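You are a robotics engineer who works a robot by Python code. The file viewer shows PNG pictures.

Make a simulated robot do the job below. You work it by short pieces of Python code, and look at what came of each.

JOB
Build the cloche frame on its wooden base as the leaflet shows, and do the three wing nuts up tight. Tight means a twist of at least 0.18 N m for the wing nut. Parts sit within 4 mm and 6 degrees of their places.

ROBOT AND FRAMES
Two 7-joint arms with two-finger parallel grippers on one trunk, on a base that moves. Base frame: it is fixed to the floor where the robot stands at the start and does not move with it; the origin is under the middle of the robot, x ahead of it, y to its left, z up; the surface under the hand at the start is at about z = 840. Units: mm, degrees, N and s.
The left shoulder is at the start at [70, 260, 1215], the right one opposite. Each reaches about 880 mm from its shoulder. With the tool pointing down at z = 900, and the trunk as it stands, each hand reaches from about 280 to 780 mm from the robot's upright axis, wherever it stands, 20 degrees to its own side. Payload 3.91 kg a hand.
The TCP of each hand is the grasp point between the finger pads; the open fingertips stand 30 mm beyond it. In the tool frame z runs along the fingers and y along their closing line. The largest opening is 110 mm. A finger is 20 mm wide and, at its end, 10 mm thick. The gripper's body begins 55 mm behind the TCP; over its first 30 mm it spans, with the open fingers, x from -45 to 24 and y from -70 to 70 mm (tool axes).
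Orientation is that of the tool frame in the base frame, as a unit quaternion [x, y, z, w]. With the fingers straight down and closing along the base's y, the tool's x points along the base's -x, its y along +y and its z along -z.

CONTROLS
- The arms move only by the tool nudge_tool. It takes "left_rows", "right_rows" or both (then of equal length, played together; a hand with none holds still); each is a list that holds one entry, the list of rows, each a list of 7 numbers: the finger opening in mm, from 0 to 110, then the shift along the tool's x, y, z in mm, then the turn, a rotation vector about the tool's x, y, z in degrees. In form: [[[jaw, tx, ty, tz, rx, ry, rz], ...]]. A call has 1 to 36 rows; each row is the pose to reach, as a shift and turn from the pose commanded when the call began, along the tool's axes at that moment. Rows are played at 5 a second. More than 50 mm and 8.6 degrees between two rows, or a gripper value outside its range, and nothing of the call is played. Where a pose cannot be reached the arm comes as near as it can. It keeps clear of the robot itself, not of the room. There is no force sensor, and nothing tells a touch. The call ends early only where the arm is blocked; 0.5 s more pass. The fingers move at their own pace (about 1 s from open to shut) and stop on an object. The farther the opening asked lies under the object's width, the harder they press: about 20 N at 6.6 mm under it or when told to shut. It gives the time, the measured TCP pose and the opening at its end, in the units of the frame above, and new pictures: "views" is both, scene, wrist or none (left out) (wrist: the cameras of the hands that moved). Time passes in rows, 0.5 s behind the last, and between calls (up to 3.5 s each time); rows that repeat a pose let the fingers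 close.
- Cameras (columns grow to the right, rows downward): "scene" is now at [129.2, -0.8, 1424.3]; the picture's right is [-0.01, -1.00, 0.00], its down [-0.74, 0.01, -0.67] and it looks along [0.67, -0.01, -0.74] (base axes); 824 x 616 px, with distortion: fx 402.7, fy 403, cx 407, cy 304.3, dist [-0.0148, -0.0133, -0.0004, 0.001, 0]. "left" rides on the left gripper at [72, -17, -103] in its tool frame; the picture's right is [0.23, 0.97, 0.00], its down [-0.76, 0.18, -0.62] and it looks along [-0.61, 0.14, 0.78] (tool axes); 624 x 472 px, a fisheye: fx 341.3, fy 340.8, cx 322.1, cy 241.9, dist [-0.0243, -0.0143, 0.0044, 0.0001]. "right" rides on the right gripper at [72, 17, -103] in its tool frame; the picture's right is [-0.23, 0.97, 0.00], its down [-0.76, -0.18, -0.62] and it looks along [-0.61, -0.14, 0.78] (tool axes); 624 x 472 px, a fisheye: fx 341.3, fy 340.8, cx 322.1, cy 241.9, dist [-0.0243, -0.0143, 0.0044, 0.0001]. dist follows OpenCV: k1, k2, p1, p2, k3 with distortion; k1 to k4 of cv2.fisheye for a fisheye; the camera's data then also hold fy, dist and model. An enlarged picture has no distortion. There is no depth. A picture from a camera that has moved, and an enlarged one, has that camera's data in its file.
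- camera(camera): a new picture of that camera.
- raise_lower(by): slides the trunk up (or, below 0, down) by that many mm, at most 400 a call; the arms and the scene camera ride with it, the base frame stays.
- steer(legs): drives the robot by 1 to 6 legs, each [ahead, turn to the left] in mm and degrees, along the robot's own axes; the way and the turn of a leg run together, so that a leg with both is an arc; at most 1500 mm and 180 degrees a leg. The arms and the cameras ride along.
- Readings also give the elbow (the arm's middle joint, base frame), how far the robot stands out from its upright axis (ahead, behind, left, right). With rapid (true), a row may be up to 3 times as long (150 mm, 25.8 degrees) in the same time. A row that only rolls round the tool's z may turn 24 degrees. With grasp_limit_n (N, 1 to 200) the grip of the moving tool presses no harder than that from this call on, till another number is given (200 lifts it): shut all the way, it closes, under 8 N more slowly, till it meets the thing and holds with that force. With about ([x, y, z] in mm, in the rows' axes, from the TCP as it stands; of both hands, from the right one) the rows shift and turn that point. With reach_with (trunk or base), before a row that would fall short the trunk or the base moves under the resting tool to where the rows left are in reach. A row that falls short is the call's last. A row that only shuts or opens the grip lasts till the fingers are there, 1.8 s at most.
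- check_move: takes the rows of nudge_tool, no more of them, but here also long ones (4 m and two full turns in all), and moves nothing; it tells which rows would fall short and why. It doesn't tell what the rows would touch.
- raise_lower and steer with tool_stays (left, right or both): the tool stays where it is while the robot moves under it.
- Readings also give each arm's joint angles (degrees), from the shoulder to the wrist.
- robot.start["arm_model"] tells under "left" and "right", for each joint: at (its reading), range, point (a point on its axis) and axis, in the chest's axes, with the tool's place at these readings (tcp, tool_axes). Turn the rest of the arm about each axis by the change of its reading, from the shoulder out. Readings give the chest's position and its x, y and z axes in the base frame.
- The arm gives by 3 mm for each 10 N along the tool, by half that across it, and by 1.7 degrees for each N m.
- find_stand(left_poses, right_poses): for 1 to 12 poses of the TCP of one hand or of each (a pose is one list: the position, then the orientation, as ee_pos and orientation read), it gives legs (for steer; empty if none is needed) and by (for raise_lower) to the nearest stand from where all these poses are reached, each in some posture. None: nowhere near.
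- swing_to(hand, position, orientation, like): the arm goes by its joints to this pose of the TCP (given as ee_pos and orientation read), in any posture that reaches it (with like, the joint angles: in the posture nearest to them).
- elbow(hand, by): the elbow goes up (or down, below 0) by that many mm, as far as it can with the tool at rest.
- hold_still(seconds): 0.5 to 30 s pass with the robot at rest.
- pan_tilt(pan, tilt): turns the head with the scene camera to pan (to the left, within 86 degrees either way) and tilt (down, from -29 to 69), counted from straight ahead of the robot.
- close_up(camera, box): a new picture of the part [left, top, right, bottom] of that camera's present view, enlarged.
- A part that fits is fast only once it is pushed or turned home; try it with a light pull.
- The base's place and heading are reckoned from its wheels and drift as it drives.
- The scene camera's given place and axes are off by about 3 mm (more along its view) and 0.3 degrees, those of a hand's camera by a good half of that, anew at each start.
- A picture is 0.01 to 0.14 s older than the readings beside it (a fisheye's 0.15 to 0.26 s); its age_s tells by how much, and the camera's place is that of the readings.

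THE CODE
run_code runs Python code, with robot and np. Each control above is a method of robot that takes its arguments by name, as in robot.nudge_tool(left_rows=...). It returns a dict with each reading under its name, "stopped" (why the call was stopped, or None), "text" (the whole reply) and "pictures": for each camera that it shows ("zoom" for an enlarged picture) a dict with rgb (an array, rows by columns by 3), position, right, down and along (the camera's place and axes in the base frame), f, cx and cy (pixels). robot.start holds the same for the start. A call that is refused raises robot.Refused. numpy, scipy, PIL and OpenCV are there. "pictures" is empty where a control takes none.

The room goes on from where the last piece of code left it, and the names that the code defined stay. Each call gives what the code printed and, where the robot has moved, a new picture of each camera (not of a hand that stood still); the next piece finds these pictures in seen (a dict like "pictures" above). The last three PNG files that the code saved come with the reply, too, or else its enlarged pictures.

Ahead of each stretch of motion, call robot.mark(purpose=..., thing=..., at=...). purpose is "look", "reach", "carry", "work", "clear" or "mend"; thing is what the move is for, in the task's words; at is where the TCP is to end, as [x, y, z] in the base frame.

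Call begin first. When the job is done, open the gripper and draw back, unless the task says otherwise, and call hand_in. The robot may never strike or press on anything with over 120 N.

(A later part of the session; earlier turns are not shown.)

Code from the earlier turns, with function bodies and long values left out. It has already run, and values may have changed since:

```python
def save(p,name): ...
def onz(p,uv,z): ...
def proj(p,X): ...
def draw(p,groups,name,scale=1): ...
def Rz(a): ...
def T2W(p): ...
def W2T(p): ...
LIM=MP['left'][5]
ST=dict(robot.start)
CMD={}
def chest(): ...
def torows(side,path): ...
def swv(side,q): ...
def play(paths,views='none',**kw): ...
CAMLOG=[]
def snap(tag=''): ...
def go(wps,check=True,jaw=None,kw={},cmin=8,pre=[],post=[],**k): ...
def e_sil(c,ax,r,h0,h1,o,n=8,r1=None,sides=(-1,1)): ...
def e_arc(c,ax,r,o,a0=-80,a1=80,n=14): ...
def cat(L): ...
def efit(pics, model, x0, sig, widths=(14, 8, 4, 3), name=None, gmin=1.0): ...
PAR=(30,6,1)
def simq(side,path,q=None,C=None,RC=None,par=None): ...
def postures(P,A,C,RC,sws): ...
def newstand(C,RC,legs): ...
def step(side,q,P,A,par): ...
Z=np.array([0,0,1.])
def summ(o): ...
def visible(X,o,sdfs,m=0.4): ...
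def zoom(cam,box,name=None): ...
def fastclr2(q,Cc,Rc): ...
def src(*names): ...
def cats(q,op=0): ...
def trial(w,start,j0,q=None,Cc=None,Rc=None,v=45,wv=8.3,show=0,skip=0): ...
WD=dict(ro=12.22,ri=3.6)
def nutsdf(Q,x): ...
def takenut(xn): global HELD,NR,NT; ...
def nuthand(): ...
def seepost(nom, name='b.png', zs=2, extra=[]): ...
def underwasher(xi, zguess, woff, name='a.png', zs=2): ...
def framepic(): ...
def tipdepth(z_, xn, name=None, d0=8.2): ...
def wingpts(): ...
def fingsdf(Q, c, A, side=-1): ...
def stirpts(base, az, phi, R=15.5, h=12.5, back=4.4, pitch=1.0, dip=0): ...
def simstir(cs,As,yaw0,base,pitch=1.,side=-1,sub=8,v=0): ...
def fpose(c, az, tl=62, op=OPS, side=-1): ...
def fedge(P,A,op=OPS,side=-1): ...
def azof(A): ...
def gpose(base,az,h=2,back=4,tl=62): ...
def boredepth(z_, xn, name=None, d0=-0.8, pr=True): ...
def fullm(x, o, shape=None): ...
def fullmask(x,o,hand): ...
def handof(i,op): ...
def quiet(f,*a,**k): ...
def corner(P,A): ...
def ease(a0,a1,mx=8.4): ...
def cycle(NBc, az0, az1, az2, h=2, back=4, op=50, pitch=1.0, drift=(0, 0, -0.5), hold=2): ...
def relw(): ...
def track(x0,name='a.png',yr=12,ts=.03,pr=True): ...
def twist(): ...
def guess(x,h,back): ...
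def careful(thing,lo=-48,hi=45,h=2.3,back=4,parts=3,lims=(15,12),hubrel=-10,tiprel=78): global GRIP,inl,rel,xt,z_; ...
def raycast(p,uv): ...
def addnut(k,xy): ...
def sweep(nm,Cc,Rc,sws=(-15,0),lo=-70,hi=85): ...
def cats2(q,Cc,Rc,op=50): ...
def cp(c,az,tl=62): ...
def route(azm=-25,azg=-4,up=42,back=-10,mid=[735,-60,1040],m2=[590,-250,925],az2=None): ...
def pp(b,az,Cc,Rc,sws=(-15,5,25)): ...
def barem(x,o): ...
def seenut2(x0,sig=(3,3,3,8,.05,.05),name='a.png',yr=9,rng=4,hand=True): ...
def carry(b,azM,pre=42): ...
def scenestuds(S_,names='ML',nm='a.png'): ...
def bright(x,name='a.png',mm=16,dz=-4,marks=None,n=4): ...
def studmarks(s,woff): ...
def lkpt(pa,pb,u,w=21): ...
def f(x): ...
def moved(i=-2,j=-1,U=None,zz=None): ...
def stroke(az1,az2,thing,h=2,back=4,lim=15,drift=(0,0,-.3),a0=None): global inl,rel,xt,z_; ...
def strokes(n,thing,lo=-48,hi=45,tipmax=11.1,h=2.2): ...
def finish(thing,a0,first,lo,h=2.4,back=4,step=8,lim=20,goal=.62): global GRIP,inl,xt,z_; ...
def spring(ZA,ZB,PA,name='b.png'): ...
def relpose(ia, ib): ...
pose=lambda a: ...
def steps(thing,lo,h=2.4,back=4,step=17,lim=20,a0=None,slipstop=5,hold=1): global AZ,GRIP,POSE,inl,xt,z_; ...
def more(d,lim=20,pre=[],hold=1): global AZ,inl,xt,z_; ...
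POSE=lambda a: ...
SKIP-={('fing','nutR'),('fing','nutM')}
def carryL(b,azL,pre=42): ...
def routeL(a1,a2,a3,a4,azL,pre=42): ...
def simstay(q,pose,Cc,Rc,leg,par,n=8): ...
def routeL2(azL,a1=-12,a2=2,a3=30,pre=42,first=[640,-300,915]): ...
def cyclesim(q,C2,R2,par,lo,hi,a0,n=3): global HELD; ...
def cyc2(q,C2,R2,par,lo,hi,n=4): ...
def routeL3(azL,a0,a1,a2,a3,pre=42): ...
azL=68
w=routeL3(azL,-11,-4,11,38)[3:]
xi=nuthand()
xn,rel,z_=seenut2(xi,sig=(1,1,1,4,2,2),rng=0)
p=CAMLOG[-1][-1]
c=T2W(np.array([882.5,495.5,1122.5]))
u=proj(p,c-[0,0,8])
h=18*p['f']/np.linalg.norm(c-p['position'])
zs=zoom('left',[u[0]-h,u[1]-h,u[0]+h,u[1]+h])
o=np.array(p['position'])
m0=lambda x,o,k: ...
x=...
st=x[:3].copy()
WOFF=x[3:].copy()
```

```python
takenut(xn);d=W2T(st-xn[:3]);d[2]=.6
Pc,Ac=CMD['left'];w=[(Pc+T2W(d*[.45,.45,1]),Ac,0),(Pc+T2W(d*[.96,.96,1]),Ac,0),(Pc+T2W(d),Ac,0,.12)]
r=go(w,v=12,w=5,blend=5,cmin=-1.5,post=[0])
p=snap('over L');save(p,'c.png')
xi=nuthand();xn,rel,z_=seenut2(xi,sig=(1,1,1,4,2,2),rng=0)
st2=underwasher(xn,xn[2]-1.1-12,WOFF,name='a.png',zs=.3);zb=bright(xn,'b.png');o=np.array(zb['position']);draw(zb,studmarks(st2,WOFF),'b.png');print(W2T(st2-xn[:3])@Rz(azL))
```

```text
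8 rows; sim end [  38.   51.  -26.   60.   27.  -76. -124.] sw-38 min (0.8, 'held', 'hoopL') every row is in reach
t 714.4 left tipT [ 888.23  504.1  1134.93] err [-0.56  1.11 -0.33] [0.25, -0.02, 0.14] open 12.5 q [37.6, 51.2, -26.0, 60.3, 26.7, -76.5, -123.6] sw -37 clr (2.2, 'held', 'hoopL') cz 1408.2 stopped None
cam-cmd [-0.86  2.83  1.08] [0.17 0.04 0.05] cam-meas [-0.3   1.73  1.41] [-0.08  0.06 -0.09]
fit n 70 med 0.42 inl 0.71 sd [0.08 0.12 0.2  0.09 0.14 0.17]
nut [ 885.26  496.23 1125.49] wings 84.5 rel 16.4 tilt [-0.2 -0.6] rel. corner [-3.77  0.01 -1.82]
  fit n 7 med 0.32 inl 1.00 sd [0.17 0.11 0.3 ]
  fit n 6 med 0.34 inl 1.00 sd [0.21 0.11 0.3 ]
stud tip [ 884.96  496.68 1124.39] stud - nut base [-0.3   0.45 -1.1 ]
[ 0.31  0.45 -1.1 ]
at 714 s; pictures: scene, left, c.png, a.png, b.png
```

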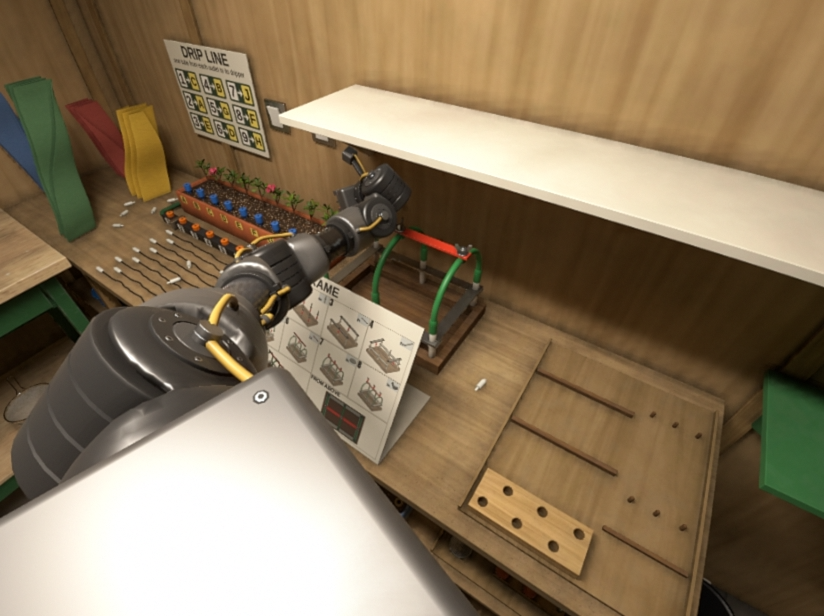

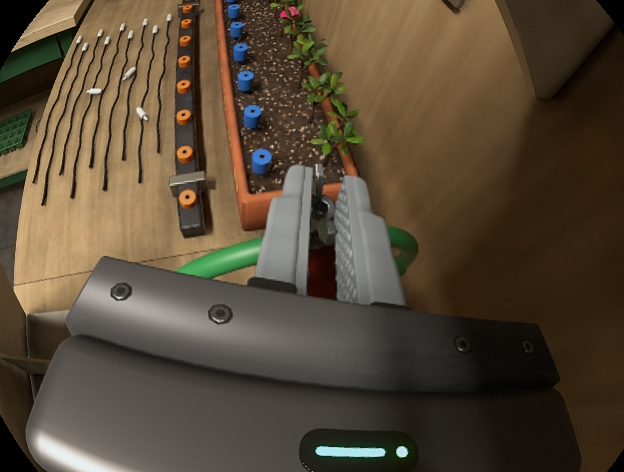

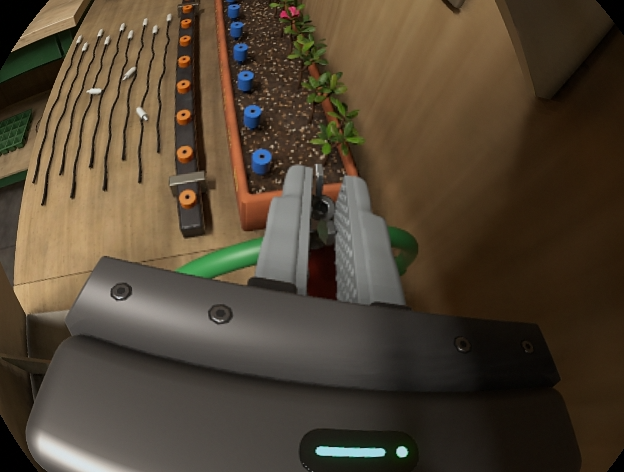

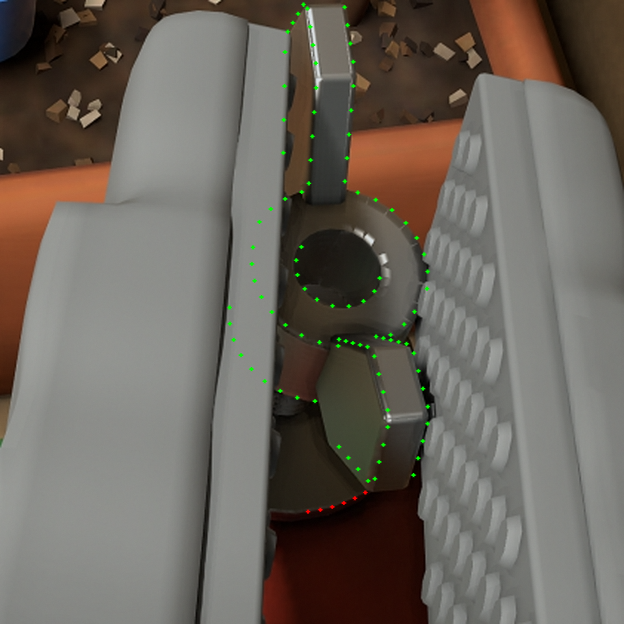

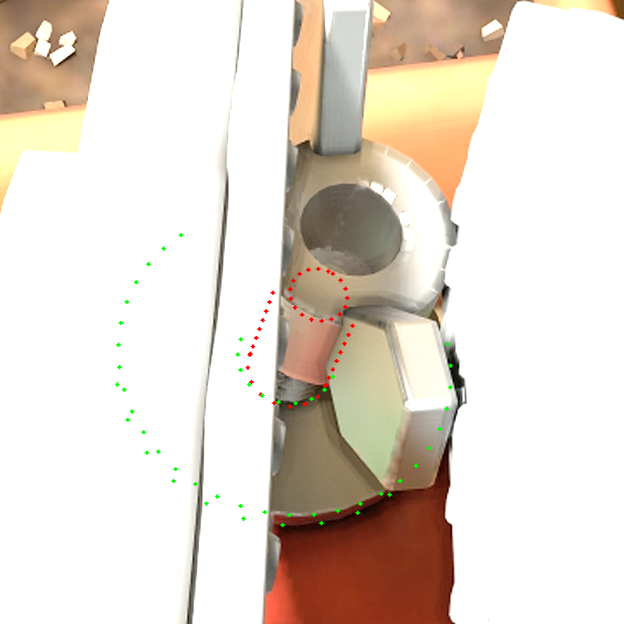

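```python
Pc,Ac=CMD['left'];dd=T2W(Rz(azL)@[1.1,.3,0])
rows=[(0,Pc+dd*k+[0,0,-z],Ac) for k,z in((.8,0),(1,.8),(1,2),(1,3.3),(1,4.5),(1,5),(1,5))]
r=play({'left':rows})
p=snap('on L');xi=nuthand();xn,rel,z_=seenut2(xi,sig=(1,1,1,4,3,3),rng=0)
zb=bright(xn,'b.png');spring([CAMLOG[-2][-1]],[p],CAMLOG[-2],'c.png')
```

```text
t 716.1 left tipT [ 887.57  507.03 1130.53] err [-1.36  2.91  0.27] [0.25, -0.02, 0.14] open 12.5 q [37.4, 51.0, -25.9, 59.7, 26.5, -75.8, -123.2] sw -37 clr (2.6, 'held', 'hoopL') cz 1408.2 stopped None
cam-cmd [-1.22  0.81  0.83] [0.22 0.02 0.08] cam-meas [ 0.14 -2.1   0.56] [-0.03  0.03 -0.05]
fit n 72 med 0.34 inl 0.85 sd [0.08 0.13 0.21 0.09 0.14 0.16]
nut [ 884.97  495.48 1120.29] wings 84.8 rel 16.7 tilt [ 0.6 -0.4] rel. corner [-3.69  0.12 -1.79]
n 349 med 0.22 hand moved [-0.56  0.95 -3.95] turned [-0.034, 0.017, 0.002] sd [0.073, 0.076, 0.084, 0.012, 0.012, 0.007] -> -0.00 N m
at 716 s; pictures: scene, left, a.png, b.png, c.png
```

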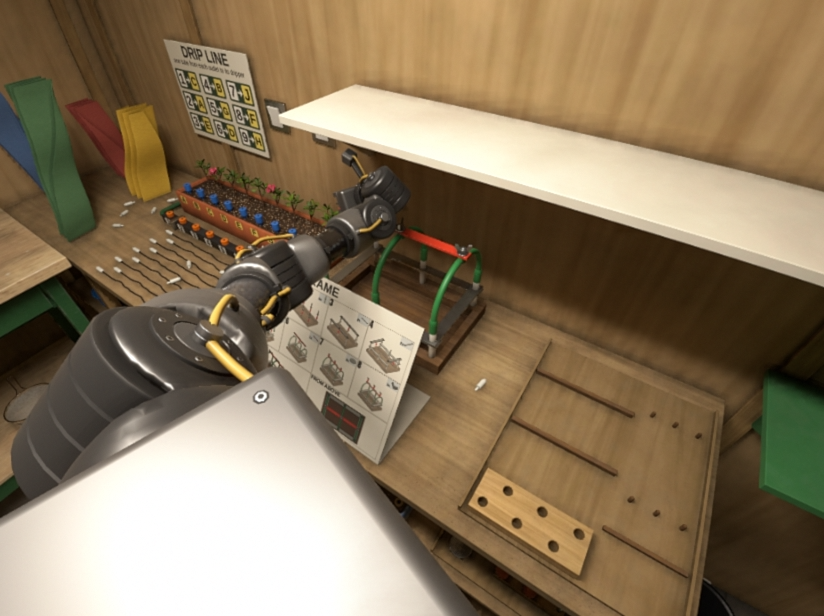

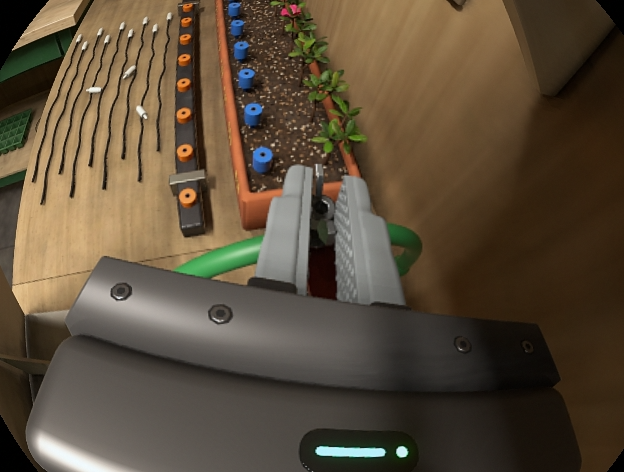

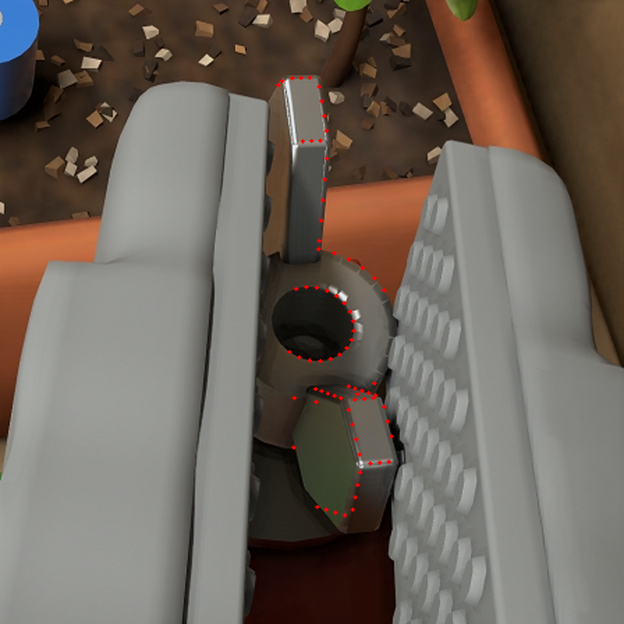

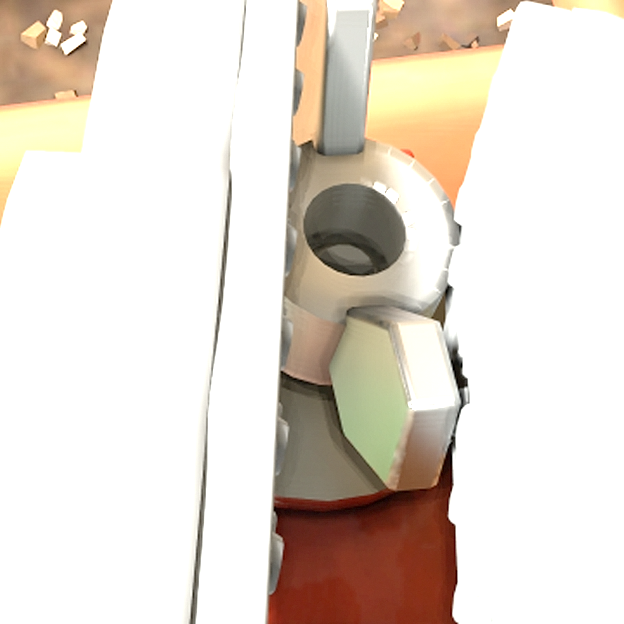

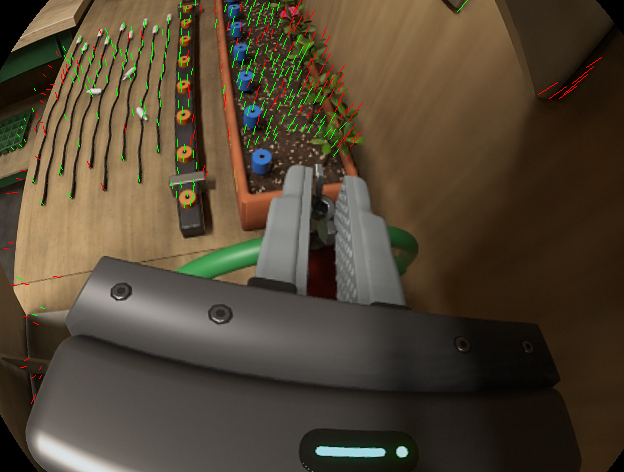

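```python
Pc,Ac=CMD['left']
r=play({'left':[(0,Pc+[0,0,-z],Ac) for z in(1.5,3.2,4.7,5.4,5.4)]})
p=snap('on L');x0=np.r_[nuthand(),8.,0,0];x0[2]+=.3
xt,rel,inl,z_=track(x0,yr=0,ts=1.5);boredepth(z_,xt[:6],d0=xt[6]-8.9)
takenut(xt[:6]);HELD=None;GRIPW=36;SKIP|={('fing','nutR'),('fing','nutM')}
Pc,Ac=CMD['left'];a0=azof(Ac);NBc=corner(Pc,Ac)+rel;rl=rel@Rz(a0);off=Rz(a0)@[0,rl[1],0]
def firstrows(lo,a2):
    rows=[(0,*gpose(NBc-off+[0,0,(a-a0)/360],a,-rl[2],-rl[0])) for a in ease(a0,lo)];rows+=[(50,*rows[-1][1:])]
    N2_=NBc+[0,0,(lo-a0)/360];return rows+[(50,*gpose(N2_+[0,0,.9*min(1,(a-lo)/20)],a,2.2,4)) for a in ease(lo,a2)]
for lo,a2 in((-18,84),(-22,82),(-25,80)):
    rows=firstrows(lo,a2);k=[i for i,r_ in enumerate(rows) if r_[0]==50][0]
    for par in(PAR,'th'):
        o_=simq('left',rows,None,None,None,par);print(lo,a2,len(rows),summ(o_),o_[k][0].round(),cats(o_[k][0],50),'|',o_[-1][0].round(),cats(o_[-1][0],50))
    print(robot.check_move(left_rows=[torows('left',rows)])['text'])
```

```text
t 717.3 left tipT [ 887.67  505.14 1125.15] err [-1.25  1.    0.27] [0.28, -0.06, 0.19] open 12.5 q [37.1, 50.6, -26.2, 59.2, 26.7, -75.2, -122.7] sw -37 clr (0.9, 'held', 'hoopL') cz 1407.2 stopped None
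cam-cmd [-1.29  0.04  1.88] [ 0.21 -0.08 -0.01] cam-meas [-0.05 -0.96  1.61] [-0.08 -0.01 -0.2 ]
nut [ 884.86  494.53 1116.25] wings 84.6 rel 16.6 tilt [ 0.6 -0.5] tip 8.01 washer [ 0.33 -0.32] rel. corner [-3.87  0.15 -1.48] inl 0.85
  fit n 72 med 0.04 inl 1.00 sd [0.01 0.01 0.01 0.04 0.02 0.01]
bore r 3.30 tip above hub top -0.89 sideways -0.00 tip r 1.95
-18 84 27 7cam/brk e0 j4:18 dq32 sw-49 [  48.   68.  -31.   22.  -49.   29. -144.] arm 34/brk fing 8/ridge body 53/hoopL cam 7/brk | [  54.   43.  -39.   34.   34.  -78. -120.] arm 19/lamp fing 14/ridge body 20/ridge cam 14/lamp
-18 84 27 7cam/brk e0 j7:11 dq40 sw-56 [  50.   67.  -31.   20.  -50.   29. -146.] arm 33/brk fing 8/ridge body 53/hoopL cam 7/brk | [  55.   41.  -38.   31.   39.  -76. -125.] arm 19/lamp fing 14/ridge body 20/ridge cam 14/lamp
every row is in reach
-22 82 29 5cam/brk e0 j7:17 dq41 sw-36 [  56.   69.  -58.   22.  -35.   44. -129.] arm 42/brk fing 8/ridge body 53/hoopL cam 5/brk | [  51.   47.  -40.   42.   23.  -81. -110.] arm 19/lamp fing 14/ridge body 20/ridge cam 14/lamp
-22 82 29 5cam/brk e742 j1:0 dq313 sw-62 [  58.   68.  -59.   18.  -38.   45. -132.] arm 38/brk fing 8/ridge body 53/hoopL cam 5/brk | [  53.   40.  -33.   32.   45.  -72. -133.] arm 19/lamp fing 14/ridge body 20/ridge cam 14/lamp
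every row is in reach
-25 80 29 3cam/brk e0 j4:15 dq50 sw-27 [  59.   68.  -74.   18.  -23.   54. -117.] arm 54/brk fing 8/ridge body 54/hoopL cam 3/brk | [ 50.  50. -40.  48.   9. -83. -97.] arm 19/lamp fing 13/ridge body 20/ridge cam 13/lamp
-25 80 29 3cam/brk e0 j4:17 dq49 sw-29 [  59.   68.  -74.   20.  -21.   53. -116.] arm 56/brk fing 8/ridge body 54/hoopL cam 3/brk | [  50.   50.  -40.   47.   13.  -83. -101.] arm 20/lamp fing 13/ridge body 20/ridge cam 13/lamp
every row is in reach
at 717 s; pictures: scene, left, a.png
```

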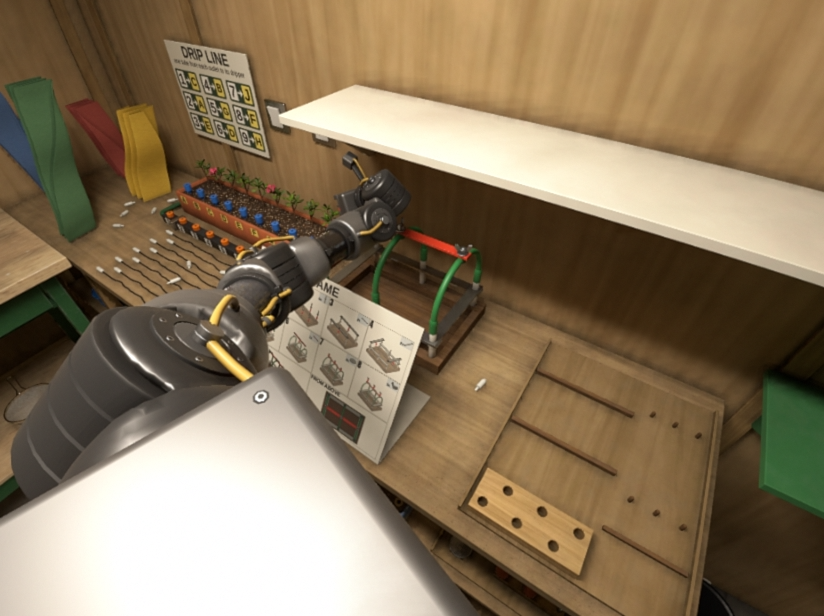

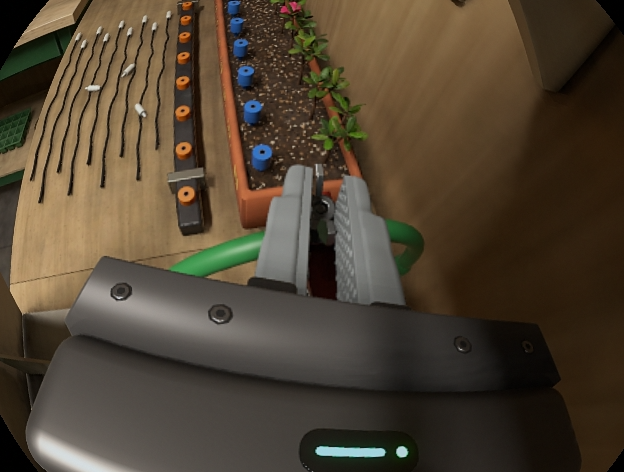

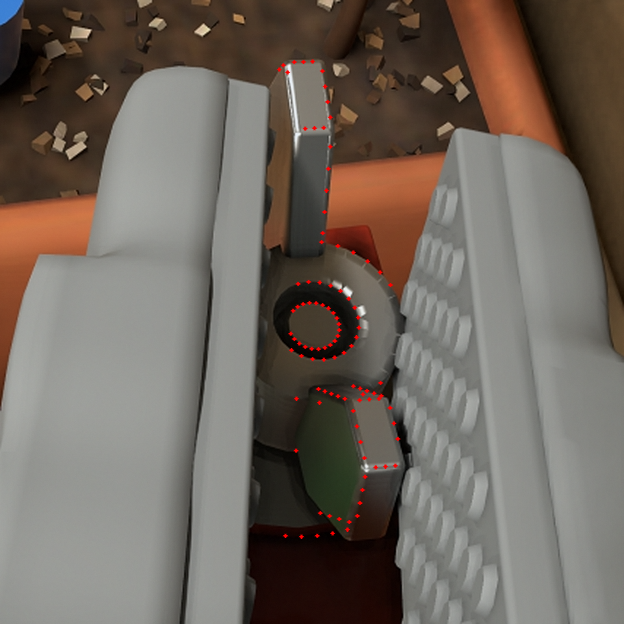

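```python
print(ST['t'], ST['left_opening'], ST['left_joint angles'], a0, NBc, rl)
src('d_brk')
def cyc3(q,C2,R2,par,a_start,lo,hi,n=4):
    az=np.concatenate([np.r_[ease(a_start if i==0 else hi,lo),ease(lo,hi)] for i in range(n)]);Q=[];em=0;cl=99
    for i,a in enumerate(az):
        P,A=gpose(NBc,a);q,e=step('left',q,R2.T@(P-C2),R2.T@A,par);Q.append(q);em=max(em,e)
        if i%2==0:cl=min(cl,fastclr2(q,C2,R2))
        if em>2:break
    Q=np.array(Q);M_=np.minimum(Q-LIM[:,0],LIM[:,1]-Q).min(0)
    return 'cl%3d j%d:%2d j4min%3d dq%3d e%d sw%3d'%(cl,M_.argmin()+1,M_.min(),Q[:,3].min(),np.abs(np.diff(Q,axis=0)).max(),em,swv('left',Q[-1]))
Cc,Rc=chest();q0=np.array(ST['left_joint angles']);print(Cc,swv('left',q0))
for d in(0,30,50):
    C2,R2=newstand(Cc,Rc,[d,0])
    for sw0 in(None,-24):
        q=postures(*CMD['left'],C2,R2,[sw0 or -37])[0][0] if (d or sw0) else q0
        for lo in(-8,-12,-16):
            print(d,sw0,lo,lo+90,' | '.join(cyc3(q,C2,R2,par,a0,lo,lo+90) for par in(PAR,'th')))
```

```text
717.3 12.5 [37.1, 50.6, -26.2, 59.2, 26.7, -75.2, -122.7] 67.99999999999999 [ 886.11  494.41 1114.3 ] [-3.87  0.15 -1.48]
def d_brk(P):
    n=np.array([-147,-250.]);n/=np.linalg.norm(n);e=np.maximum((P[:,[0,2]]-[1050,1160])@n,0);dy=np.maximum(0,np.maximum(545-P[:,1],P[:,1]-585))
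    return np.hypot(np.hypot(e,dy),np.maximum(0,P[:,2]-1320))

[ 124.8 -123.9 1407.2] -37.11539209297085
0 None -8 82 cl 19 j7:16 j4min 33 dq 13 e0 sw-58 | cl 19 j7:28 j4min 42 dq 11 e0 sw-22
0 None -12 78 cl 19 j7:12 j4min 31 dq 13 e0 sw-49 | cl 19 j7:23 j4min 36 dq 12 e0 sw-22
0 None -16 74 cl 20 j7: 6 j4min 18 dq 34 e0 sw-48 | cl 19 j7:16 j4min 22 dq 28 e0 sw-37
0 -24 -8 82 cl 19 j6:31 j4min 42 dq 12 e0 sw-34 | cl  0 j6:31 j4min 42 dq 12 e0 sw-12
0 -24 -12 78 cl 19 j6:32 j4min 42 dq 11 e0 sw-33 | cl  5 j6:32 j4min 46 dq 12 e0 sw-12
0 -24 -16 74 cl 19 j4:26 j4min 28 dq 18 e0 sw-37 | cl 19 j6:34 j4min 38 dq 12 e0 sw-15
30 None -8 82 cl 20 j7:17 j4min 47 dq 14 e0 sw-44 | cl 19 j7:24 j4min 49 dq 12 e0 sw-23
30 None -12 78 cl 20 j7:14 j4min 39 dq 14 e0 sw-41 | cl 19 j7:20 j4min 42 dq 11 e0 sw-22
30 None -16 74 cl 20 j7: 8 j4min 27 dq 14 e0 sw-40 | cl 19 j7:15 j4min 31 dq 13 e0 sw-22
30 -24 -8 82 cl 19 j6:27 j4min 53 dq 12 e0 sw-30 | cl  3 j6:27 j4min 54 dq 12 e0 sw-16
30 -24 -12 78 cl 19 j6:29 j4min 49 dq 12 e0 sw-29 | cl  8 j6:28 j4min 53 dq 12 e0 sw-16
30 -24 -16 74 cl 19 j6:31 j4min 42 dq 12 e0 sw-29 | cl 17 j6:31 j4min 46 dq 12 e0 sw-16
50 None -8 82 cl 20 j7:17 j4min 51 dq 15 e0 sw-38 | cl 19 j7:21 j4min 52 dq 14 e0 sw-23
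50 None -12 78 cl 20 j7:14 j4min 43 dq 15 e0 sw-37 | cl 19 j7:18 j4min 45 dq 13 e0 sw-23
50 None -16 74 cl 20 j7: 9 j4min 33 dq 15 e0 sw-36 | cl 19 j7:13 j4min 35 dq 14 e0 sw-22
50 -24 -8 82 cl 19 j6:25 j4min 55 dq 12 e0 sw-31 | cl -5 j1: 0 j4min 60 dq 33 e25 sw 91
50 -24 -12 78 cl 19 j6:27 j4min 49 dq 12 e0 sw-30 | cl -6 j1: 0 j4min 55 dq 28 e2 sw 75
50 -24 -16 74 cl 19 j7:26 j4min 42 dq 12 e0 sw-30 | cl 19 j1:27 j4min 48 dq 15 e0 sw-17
at 717 s; pictures: none, as the robot has not moved
```

```python
TIP0=xt[6]+xt[3]/360; HIST=[(xt[3],xt[6])]; F0=framepic()
print(a0,azof(CMD['left'][1]),TIP0)
rows=firstrows(-12,20)
ok=True
for par in(PAR,'th'):
    o_=simq('left',rows,None,None,None,par);m=min((x[2] for x in o_),key=lambda x:x[0]);print(m,max(x[1] for x in o_))
    if m[0]<1.5 or max(x[1] for x in o_)>1: ok=False
t=robot.check_move(left_rows=[torows('left',rows)])['text'];print(t[:200],len(rows))
if ok and 'every row' in t:
    robot.mark(purpose='work',thing='third wing nut',at=list(map(float,rows[-1][1])))
    r=play({'left':rows},grasp_limit_n=20)
    p=quiet(snap,'stroke')[0];save(p,'c.png')
    x0=guess(xt,2.2,4);y0=xt[3];x0[3]+=-12-a0+3;x0[6]=TIP0-x0[3]/360
    xt,rel,inl,z_=track(x0,yr=24,ts=.5);HIST.append((xt[3],xt[6]));print('turned',y0-xt[3],'count',TIP0-xt[3]/360)
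```

```text
67.99999999999999 67.99999999999999 8.247745046976746
(8.0, 'fing', 'ridge') 0.048105943430499856
(8.0, 'fing', 'ridge') 0.04924587123408973
every row is in reach 19
t 722.0 left tipT [ 895.48  500.33 1125.84] err [ 0.25  1.49 -0.23] [-0.17, 0.1, -0.05] open 50.4 q [10.9, 51.4, 24.9, 72.2, -28.2, -36.6, -129.6] sw -44 clr (10.9, 'fing', 'ridge') cz 1406.5 stopped None
nut [ 884.22  497.25 1115.17] wings 5.2 rel -14.7 tilt [-0.1 -0.2] tip 8.33 washer [-0.6  -0.23] rel. corner [-3.96  0.58 -2.51] inl 0.89
turned 79.39576298873014 count 8.225773905827289
at 722 s; pictures: scene, left, c.png, a.png
```

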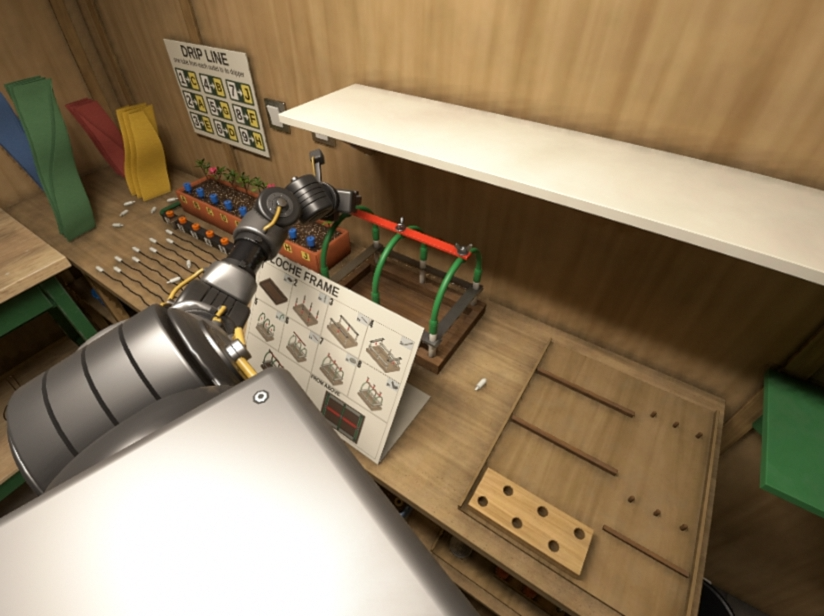

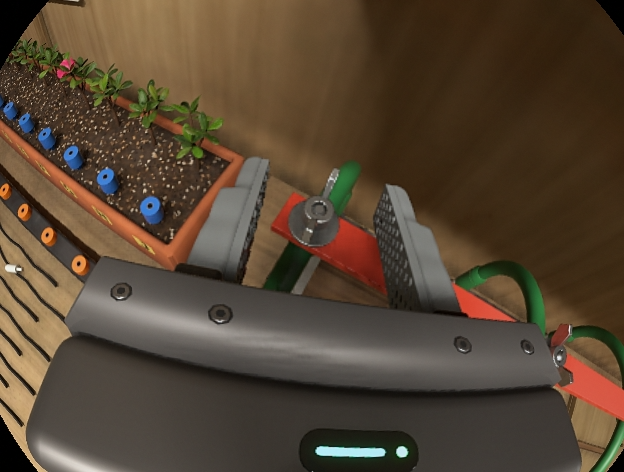

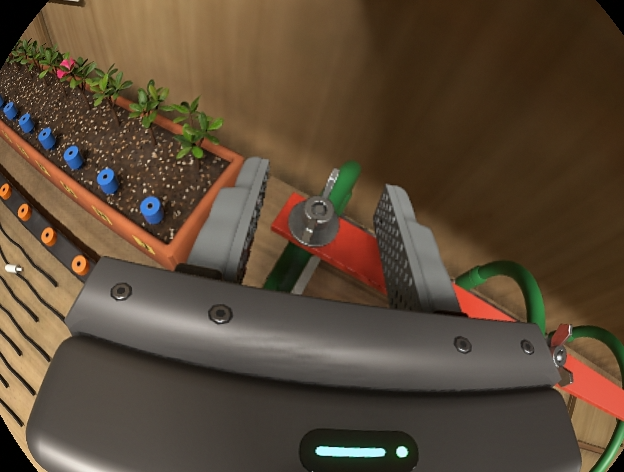

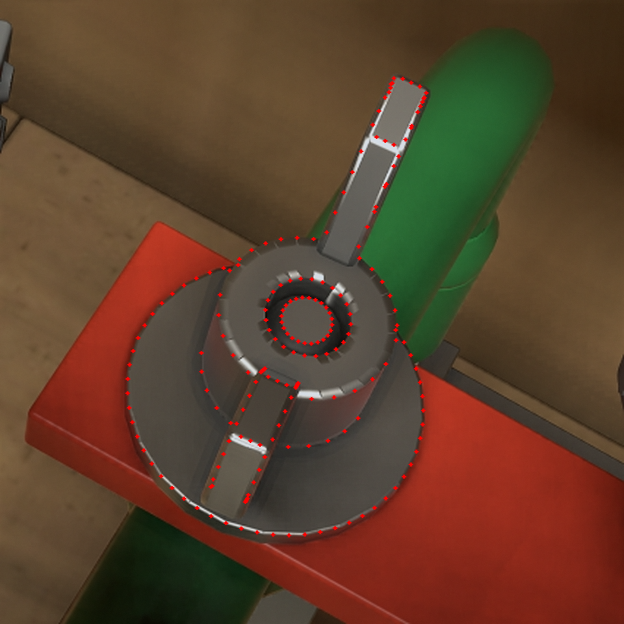

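```python
ok=strokes(3,'third wing nut',lo=-12,hi=78,tipmax=11.8,h=2.3);print(ok)
```

```text
t 728.2 left tipT [ 886.29  506.3  1126.63] err [-1.3   1.27  0.77] [-0.03, -0.25, -0.1] open 50.3 q [44.1, 48.5, -33.0, 51.0, 30.4, -78.3, -121.4] sw -39 clr (12.4, 'cam', 'lamp') cz 1406.5 stopped None
nut [ 886.17  495.17 1114.39] wings -27.4 rel 77.6 tilt [-0.1 -0.6] tip 8.36 washer [-0.55 -0.12] rel. corner [-4.89 -0.82 -2.56] inl 0.87
turned 32.6 of 32.0; tip by count 8.32
t 735.6 left tipT [ 886.56  505.1  1125.75] err [-1.36  1.13  0.47] [-0.16, -0.06, 0.18] open 50.6 q [44.4, 48.1, -33.1, 50.3, 31.0, -78.3, -121.7] sw -39 clr (12.1, 'cam', 'lamp') cz 1408.3 stopped None
nut [ 886.49  494.7  1114.41] wings -112.8 rel -8.2 tilt [0.2 0.4] tip 8.63 washer [0.08 0.06] rel. corner [-4.32 -1.13 -3.03] inl 0.87
turned 85.5 of 87.2; tip by count 8.55
t 742.9 left tipT [ 886.85  503.91 1124.4 ] err [-1.74  0.48  0.05] [-0.03, -0.03, -0.09] open 49.8 q [47.3, 45.9, -34.9, 45.3, 35.1, -77.8, -124.4] sw -43 clr (12.4, 'cam', 'lamp') cz 1408.7 stopped None
nut [ 884.94  494.64 1115.78] wings -200.9 rel 81.1 tilt [ 0.2 -0.7] tip 8.84 washer [-0.32  0.4 ] rel. corner [-3.23  1.12 -1.15] inl 0.83
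turned 88.1 of 87.4; tip by count 8.80
True
at 743 s; pictures: scene, left, c.png, a.png
```

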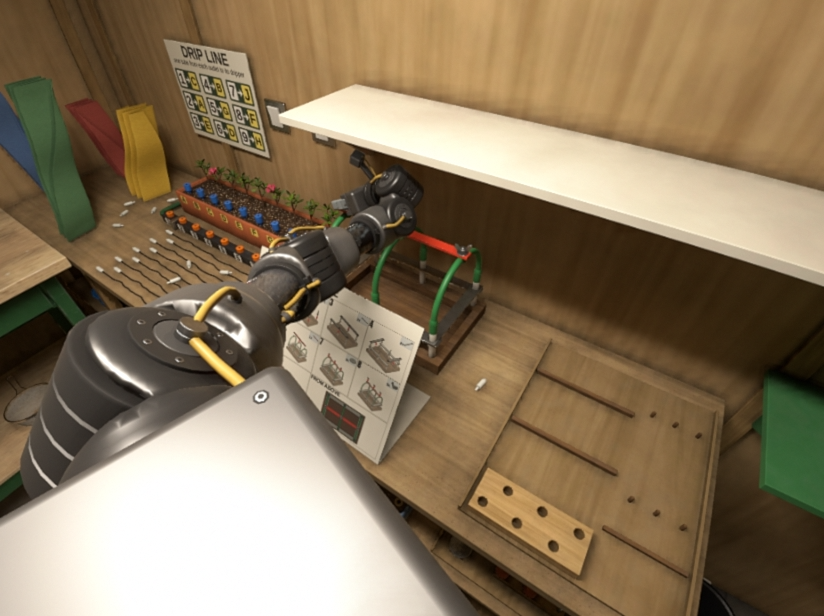

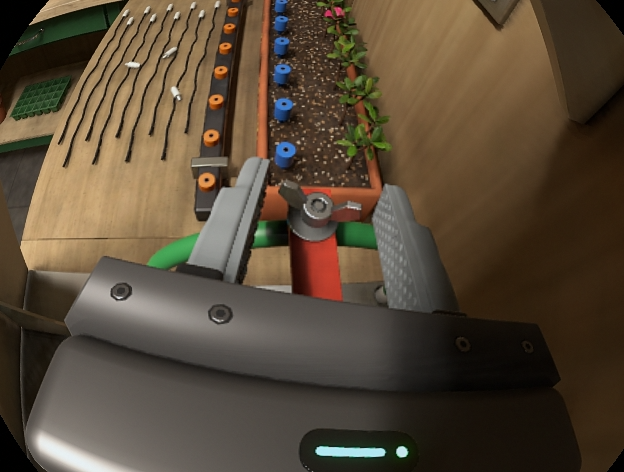

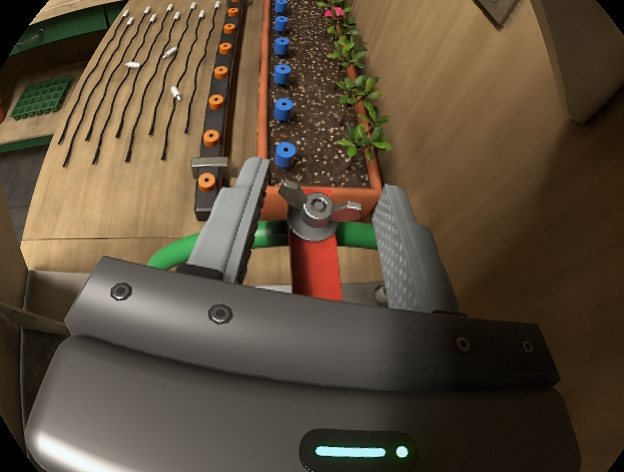

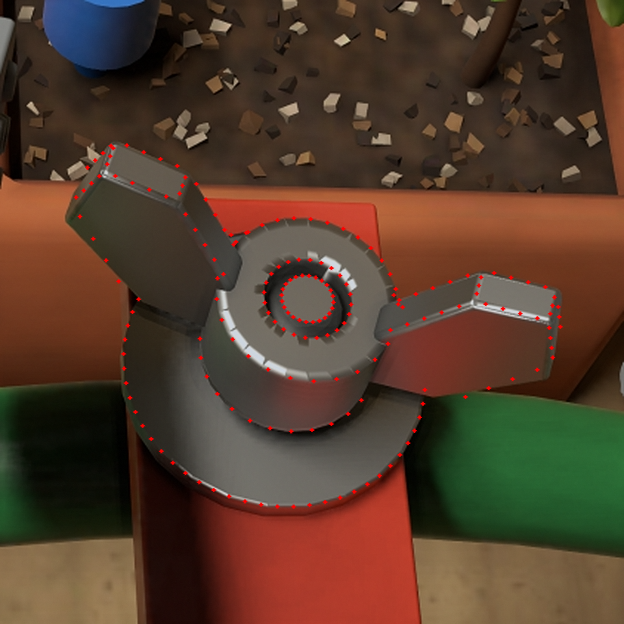

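```python
ok=strokes(4,'third wing nut',lo=-12,hi=78,tipmax=11.8,h=2.3);print(ok)
```

```text
t 750.3 left tipT [ 886.07  506.27 1125.1 ] err [-1.4   1.82 -0.15] [-0.02, 0.16, 0.22] open 50.8 q [47.5, 45.3, -34.4, 44.2, 37.5, -77.1, -126.8] sw -45 clr (13.4, 'fing', 'ridge') cz 1406.4 stopped None
nut [ 885.46  495.48 1114.5 ] wings -288.4 rel -6.6 tilt [0.1 0.4] tip 9.10 washer [-0.15 -0.37] rel. corner [-4.72 -1.32 -2.45] inl 0.88
turned 87.4 of 90.0; tip by count 9.04
t 757.8 left tipT [ 886.84  504.15 1125.16] err [-1.96  0.66  0.25] [0.06, -0.24, 0.08] open 49.8 q [47.9, 44.2, -33.6, 42.9, 39.3, -75.8, -128.8] sw -48 clr (12.0, 'fing', 'ridge') cz 1408.7 stopped None
nut [ 884.49  495.16 1113.09] wings -379.5 rel 82.5 tilt [ 0.  -0.8] tip 9.35 washer [-0.12 -0.33] rel. corner [-3.82  1.57 -2.64] inl 0.82
turned 91.1 of 90.0; tip by count 9.29
t 765.3 left tipT [ 886.96  505.8  1125.27] err [-0.28  1.86  1.04] [-0.1, -0.04, 0.09] open 50.6 q [48.0, 44.2, -33.1, 42.9, 39.9, -75.8, -129.8] sw -49 clr (12.8, 'cam', 'lamp') cz 1407.9 stopped None
nut [ 884.21  494.6  1113.4 ] wings -466.9 rel -5.1 tilt [-0.   0.2] tip 9.63 washer [-0.1   0.27] rel. corner [-5.35 -0.42 -2.71] inl 0.89
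turned 87.5 of 90.0; tip by count 9.54
t 772.8 left tipT [ 885.53  504.07 1123.7 ] err [-1.91  1.54  0.1 ] [-0.08, -0.23, 0.07] open 49.9 q [47.4, 44.4, -33.2, 43.8, 40.3, -76.2, -129.8] sw -48 clr (12.7, 'fing', 'ridge') cz 1407.9 stopped None
nut [ 884.6   495.05 1114.04] wings -557.1 rel 84.9 tilt [ 0.  -0.9] tip 9.86 washer [-0.43  0.11] rel. corner [-2.79  0.11 -1.41] inl 0.81
turned 90.1 of 90.0; tip by count 9.79
True
at 773 s; pictures: scene, c.png, a.png
```

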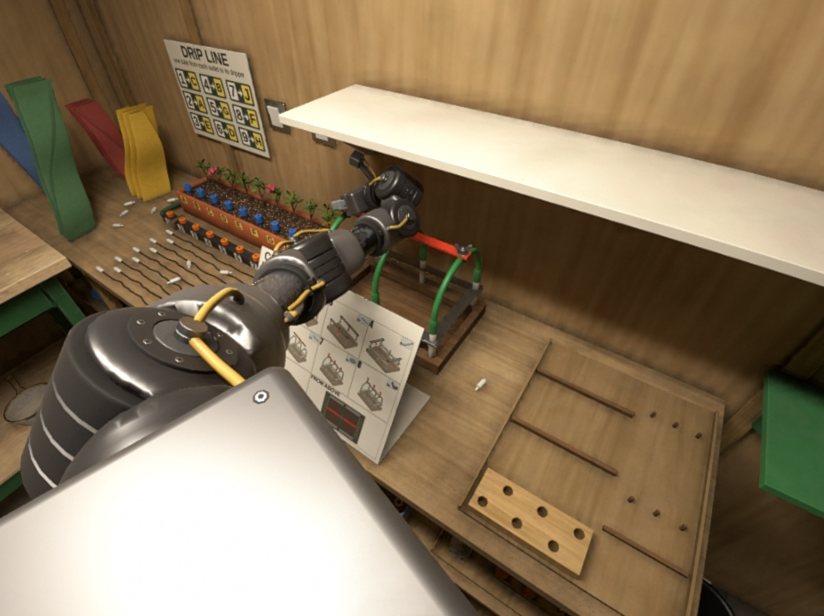

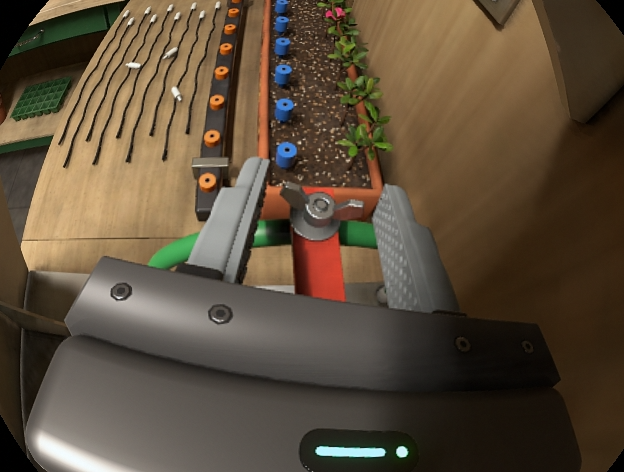

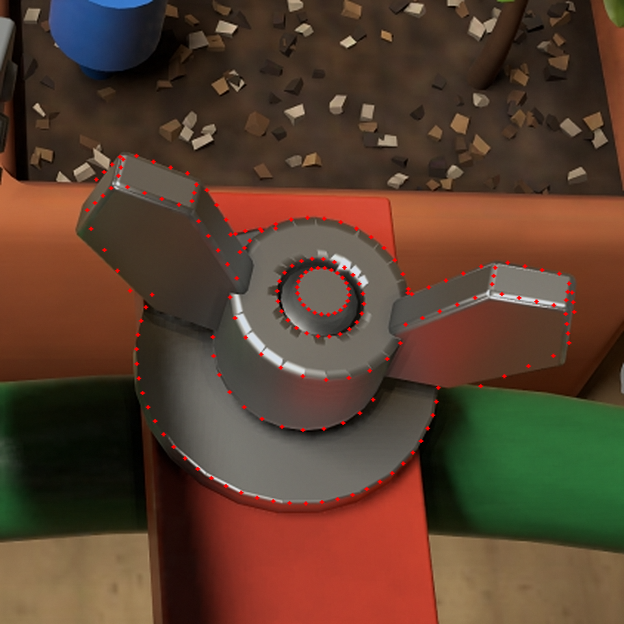

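```python
ok=strokes(4,'third wing nut',lo=-12,hi=78,tipmax=11.8,h=2.3);print(ok)
```

```text
t 780.3 left tipT [ 885.32  504.87 1125.54] err [-2.23  1.04  1.17] [0.26, -0.07, 0.09] open 49.8 q [47.6, 44.3, -33.5, 43.3, 40.8, -75.8, -130.3] sw -48 clr (13.0, 'cam', 'lamp') cz 1408.3 stopped None
nut [ 883.49  495.21 1113.92] wings -645.1 rel -3.1 tilt [0.5 0.5] tip 10.08 washer [-0.08  0.06] rel. corner [-4.44  0.08 -2.61] inl 0.85
turned 88.0 of 90.0; tip by count 10.03
t 787.8 left tipT [ 885.76  505.54 1123.67] err [-1.72  2.24  0.02] [-0.11, -0.1, -0.13] open 50.0 q [47.7, 44.2, -32.7, 43.3, 40.8, -75.7, -130.9] sw -49 clr (13.0, 'fing', 'ridge') cz 1406.5 stopped None
nut [ 884.71  494.51 1112.9 ] wings -735.0 rel 87.0 tilt [ 0.1 -0.9] tip 10.38 washer [-0.46 -0.09] rel. corner [-3.72 -0.1  -3.03] inl 0.83
turned 89.9 of 90.0; tip by count 10.28
t 795.3 left tipT [ 885.65  505.19 1123.43] err [-1.91  1.6   0.71] [-0.0, -0.16, 0.12] open 49.7 q [47.7, 44.1, -33.3, 42.9, 40.1, -75.6, -129.6] sw -48 clr (11.8, 'fing', 'ridge') cz 1408.2 stopped None
nut [ 884.66  496.32 1112.87] wings -821.8 rel 0.0 tilt [0.  0.1] tip 10.57 washer [-0.47 -0.21] rel. corner [-3.68  0.47 -1.52] inl 0.82
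turned 86.8 of 90.0; tip by count 10.52
t 802.7 left tipT [ 886.09  504.82 1123.08] err [-0.93  0.76 -0.23] [0.16, 0.1, 0.29] open 49.7 q [47.5, 44.4, -33.5, 43.4, 39.7, -76.0, -129.3] sw -48 clr (12.7, 'fing', 'ridge') cz 1408.4 stopped None
nut [ 884.91  494.59 1111.62] wings -909.3 rel 92.6 tilt [ 0.4 -0.4] tip 10.82 washer [-0.51 -0.15] rel. corner [-4.34 -1.59 -2.24] inl 0.84
turned 87.4 of 90.0; tip by count 10.77
True
at 803 s; pictures: scene, c.png, a.png
```

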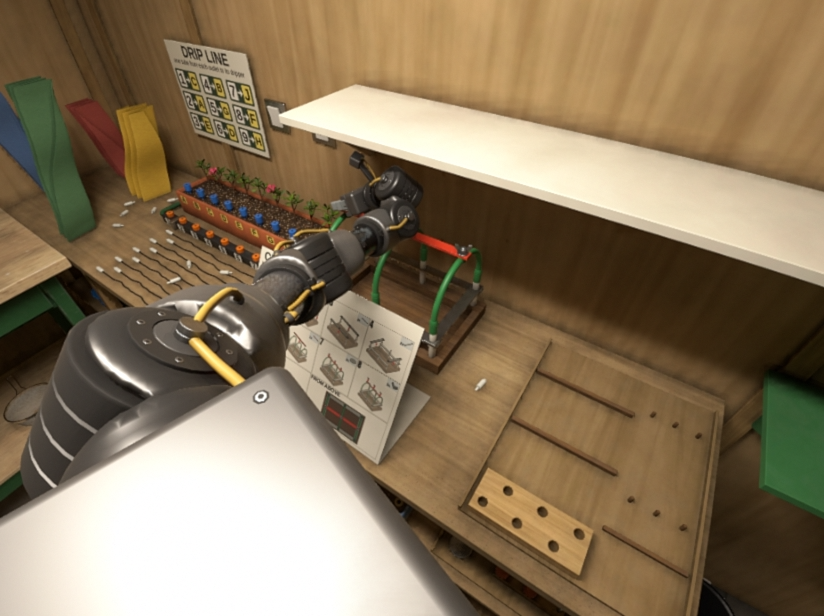

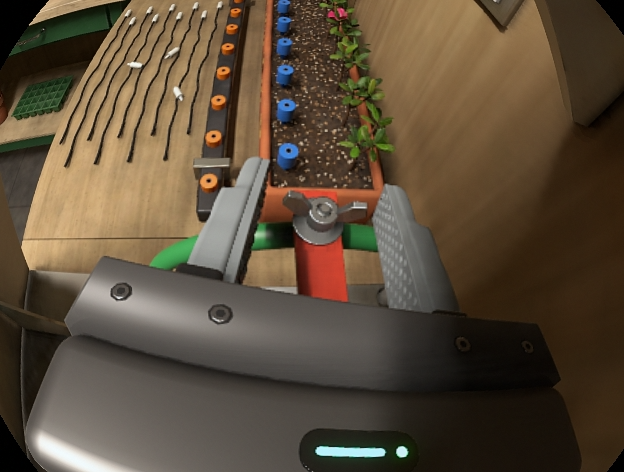

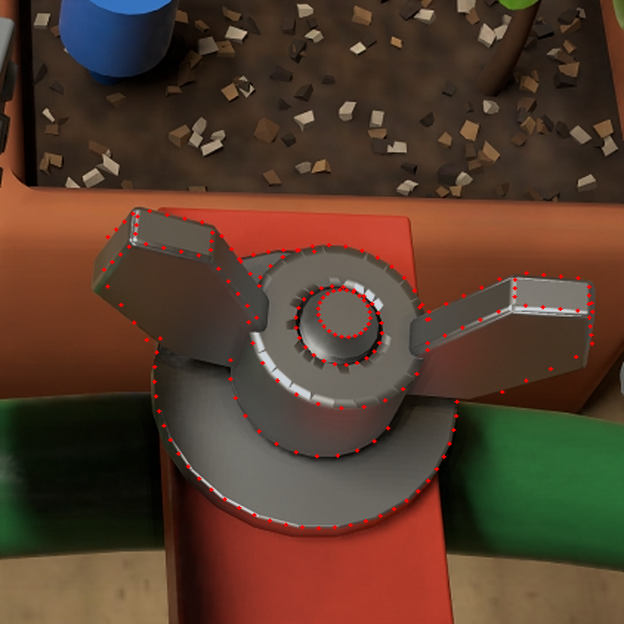

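```python
ok=strokes(4,'third wing nut',lo=-12,hi=81,tipmax=11.85,h=2.3);print(ok)
```

```text
t 810.2 left tipT [ 886.58  503.86 1122.58] err [-1.51  0.45 -0.54] [0.14, 0.04, 0.09] open 49.7 q [51.0, 42.9, -36.1, 37.8, 38.8, -76.2, -126.6] sw -50 clr (11.3, 'fing', 'ridge') cz 1405.8 stopped None
nut [ 884.06  494.86 1111.13] wings -997.8 rel 1.2 tilt [0.2 0.1] tip 11.04 washer [-0.03  0.18] rel. corner [-3.8   1.52 -1.94] inl 0.81
turned 88.5 of 90.0; tip by count 11.01
t 817.8 left tipT [ 885.52  505.37 1124.2 ] err [-1.08  1.56  1.06] [-0.04, 0.01, 0.16] open 49.7 q [50.7, 43.0, -35.7, 38.3, 39.6, -76.4, -127.4] sw -50 clr (12.6, 'fing', 'ridge') cz 1405.9 stopped None
nut [ 885.61  494.45 1110.96] wings -1085.6 rel 93.2 tilt [ 0.8 -0.4] tip 11.33 washer [-0.49 -0.3 ] rel. corner [-4.52 -2.1  -3.42] inl 0.82
turned 87.8 of 93.0; tip by count 11.26
t 825.1 left tipT [ 887.1   504.54 1123.22] err [-1.73  1.54  1.33] [0.21, -0.16, -0.23] open 49.7 q [50.6, 42.9, -35.8, 38.2, 39.0, -76.0, -126.6] sw -50 clr (10.4, 'fing', 'ridge') cz 1407.1 stopped None
nut [ 884.13  495.2  1111.16] wings -1174.8 rel 4.5 tilt [ 0.1 -0.2] tip 11.55 washer [-0.16  0.03] rel. corner [-3.45  2.43 -2.05] inl 0.85
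turned 89.2 of 93.0; tip by count 11.50
t 832.8 left tipT [ 886.05  505.85 1122.9 ] err [-0.24  1.94  1.15] [-0.04, 0.01, 0.16] open 50.3 q [50.8, 42.7, -35.5, 37.5, 39.2, -75.8, -127.0] sw -51 clr (11.5, 'fing', 'ridge') cz 1407.5 stopped None
nut [ 887.47  493.75 1110.9 ] wings -1255.8 rel 103.1 tilt [ 0.6 -0.3] tip 11.83 washer [-0.65 -0.25] rel. corner [-5.06 -2.08 -2.21] inl 0.84
turned 80.9 of 93.0; tip by count 11.73
look
False
at 833 s; pictures: scene, left, c.png, a.png
```

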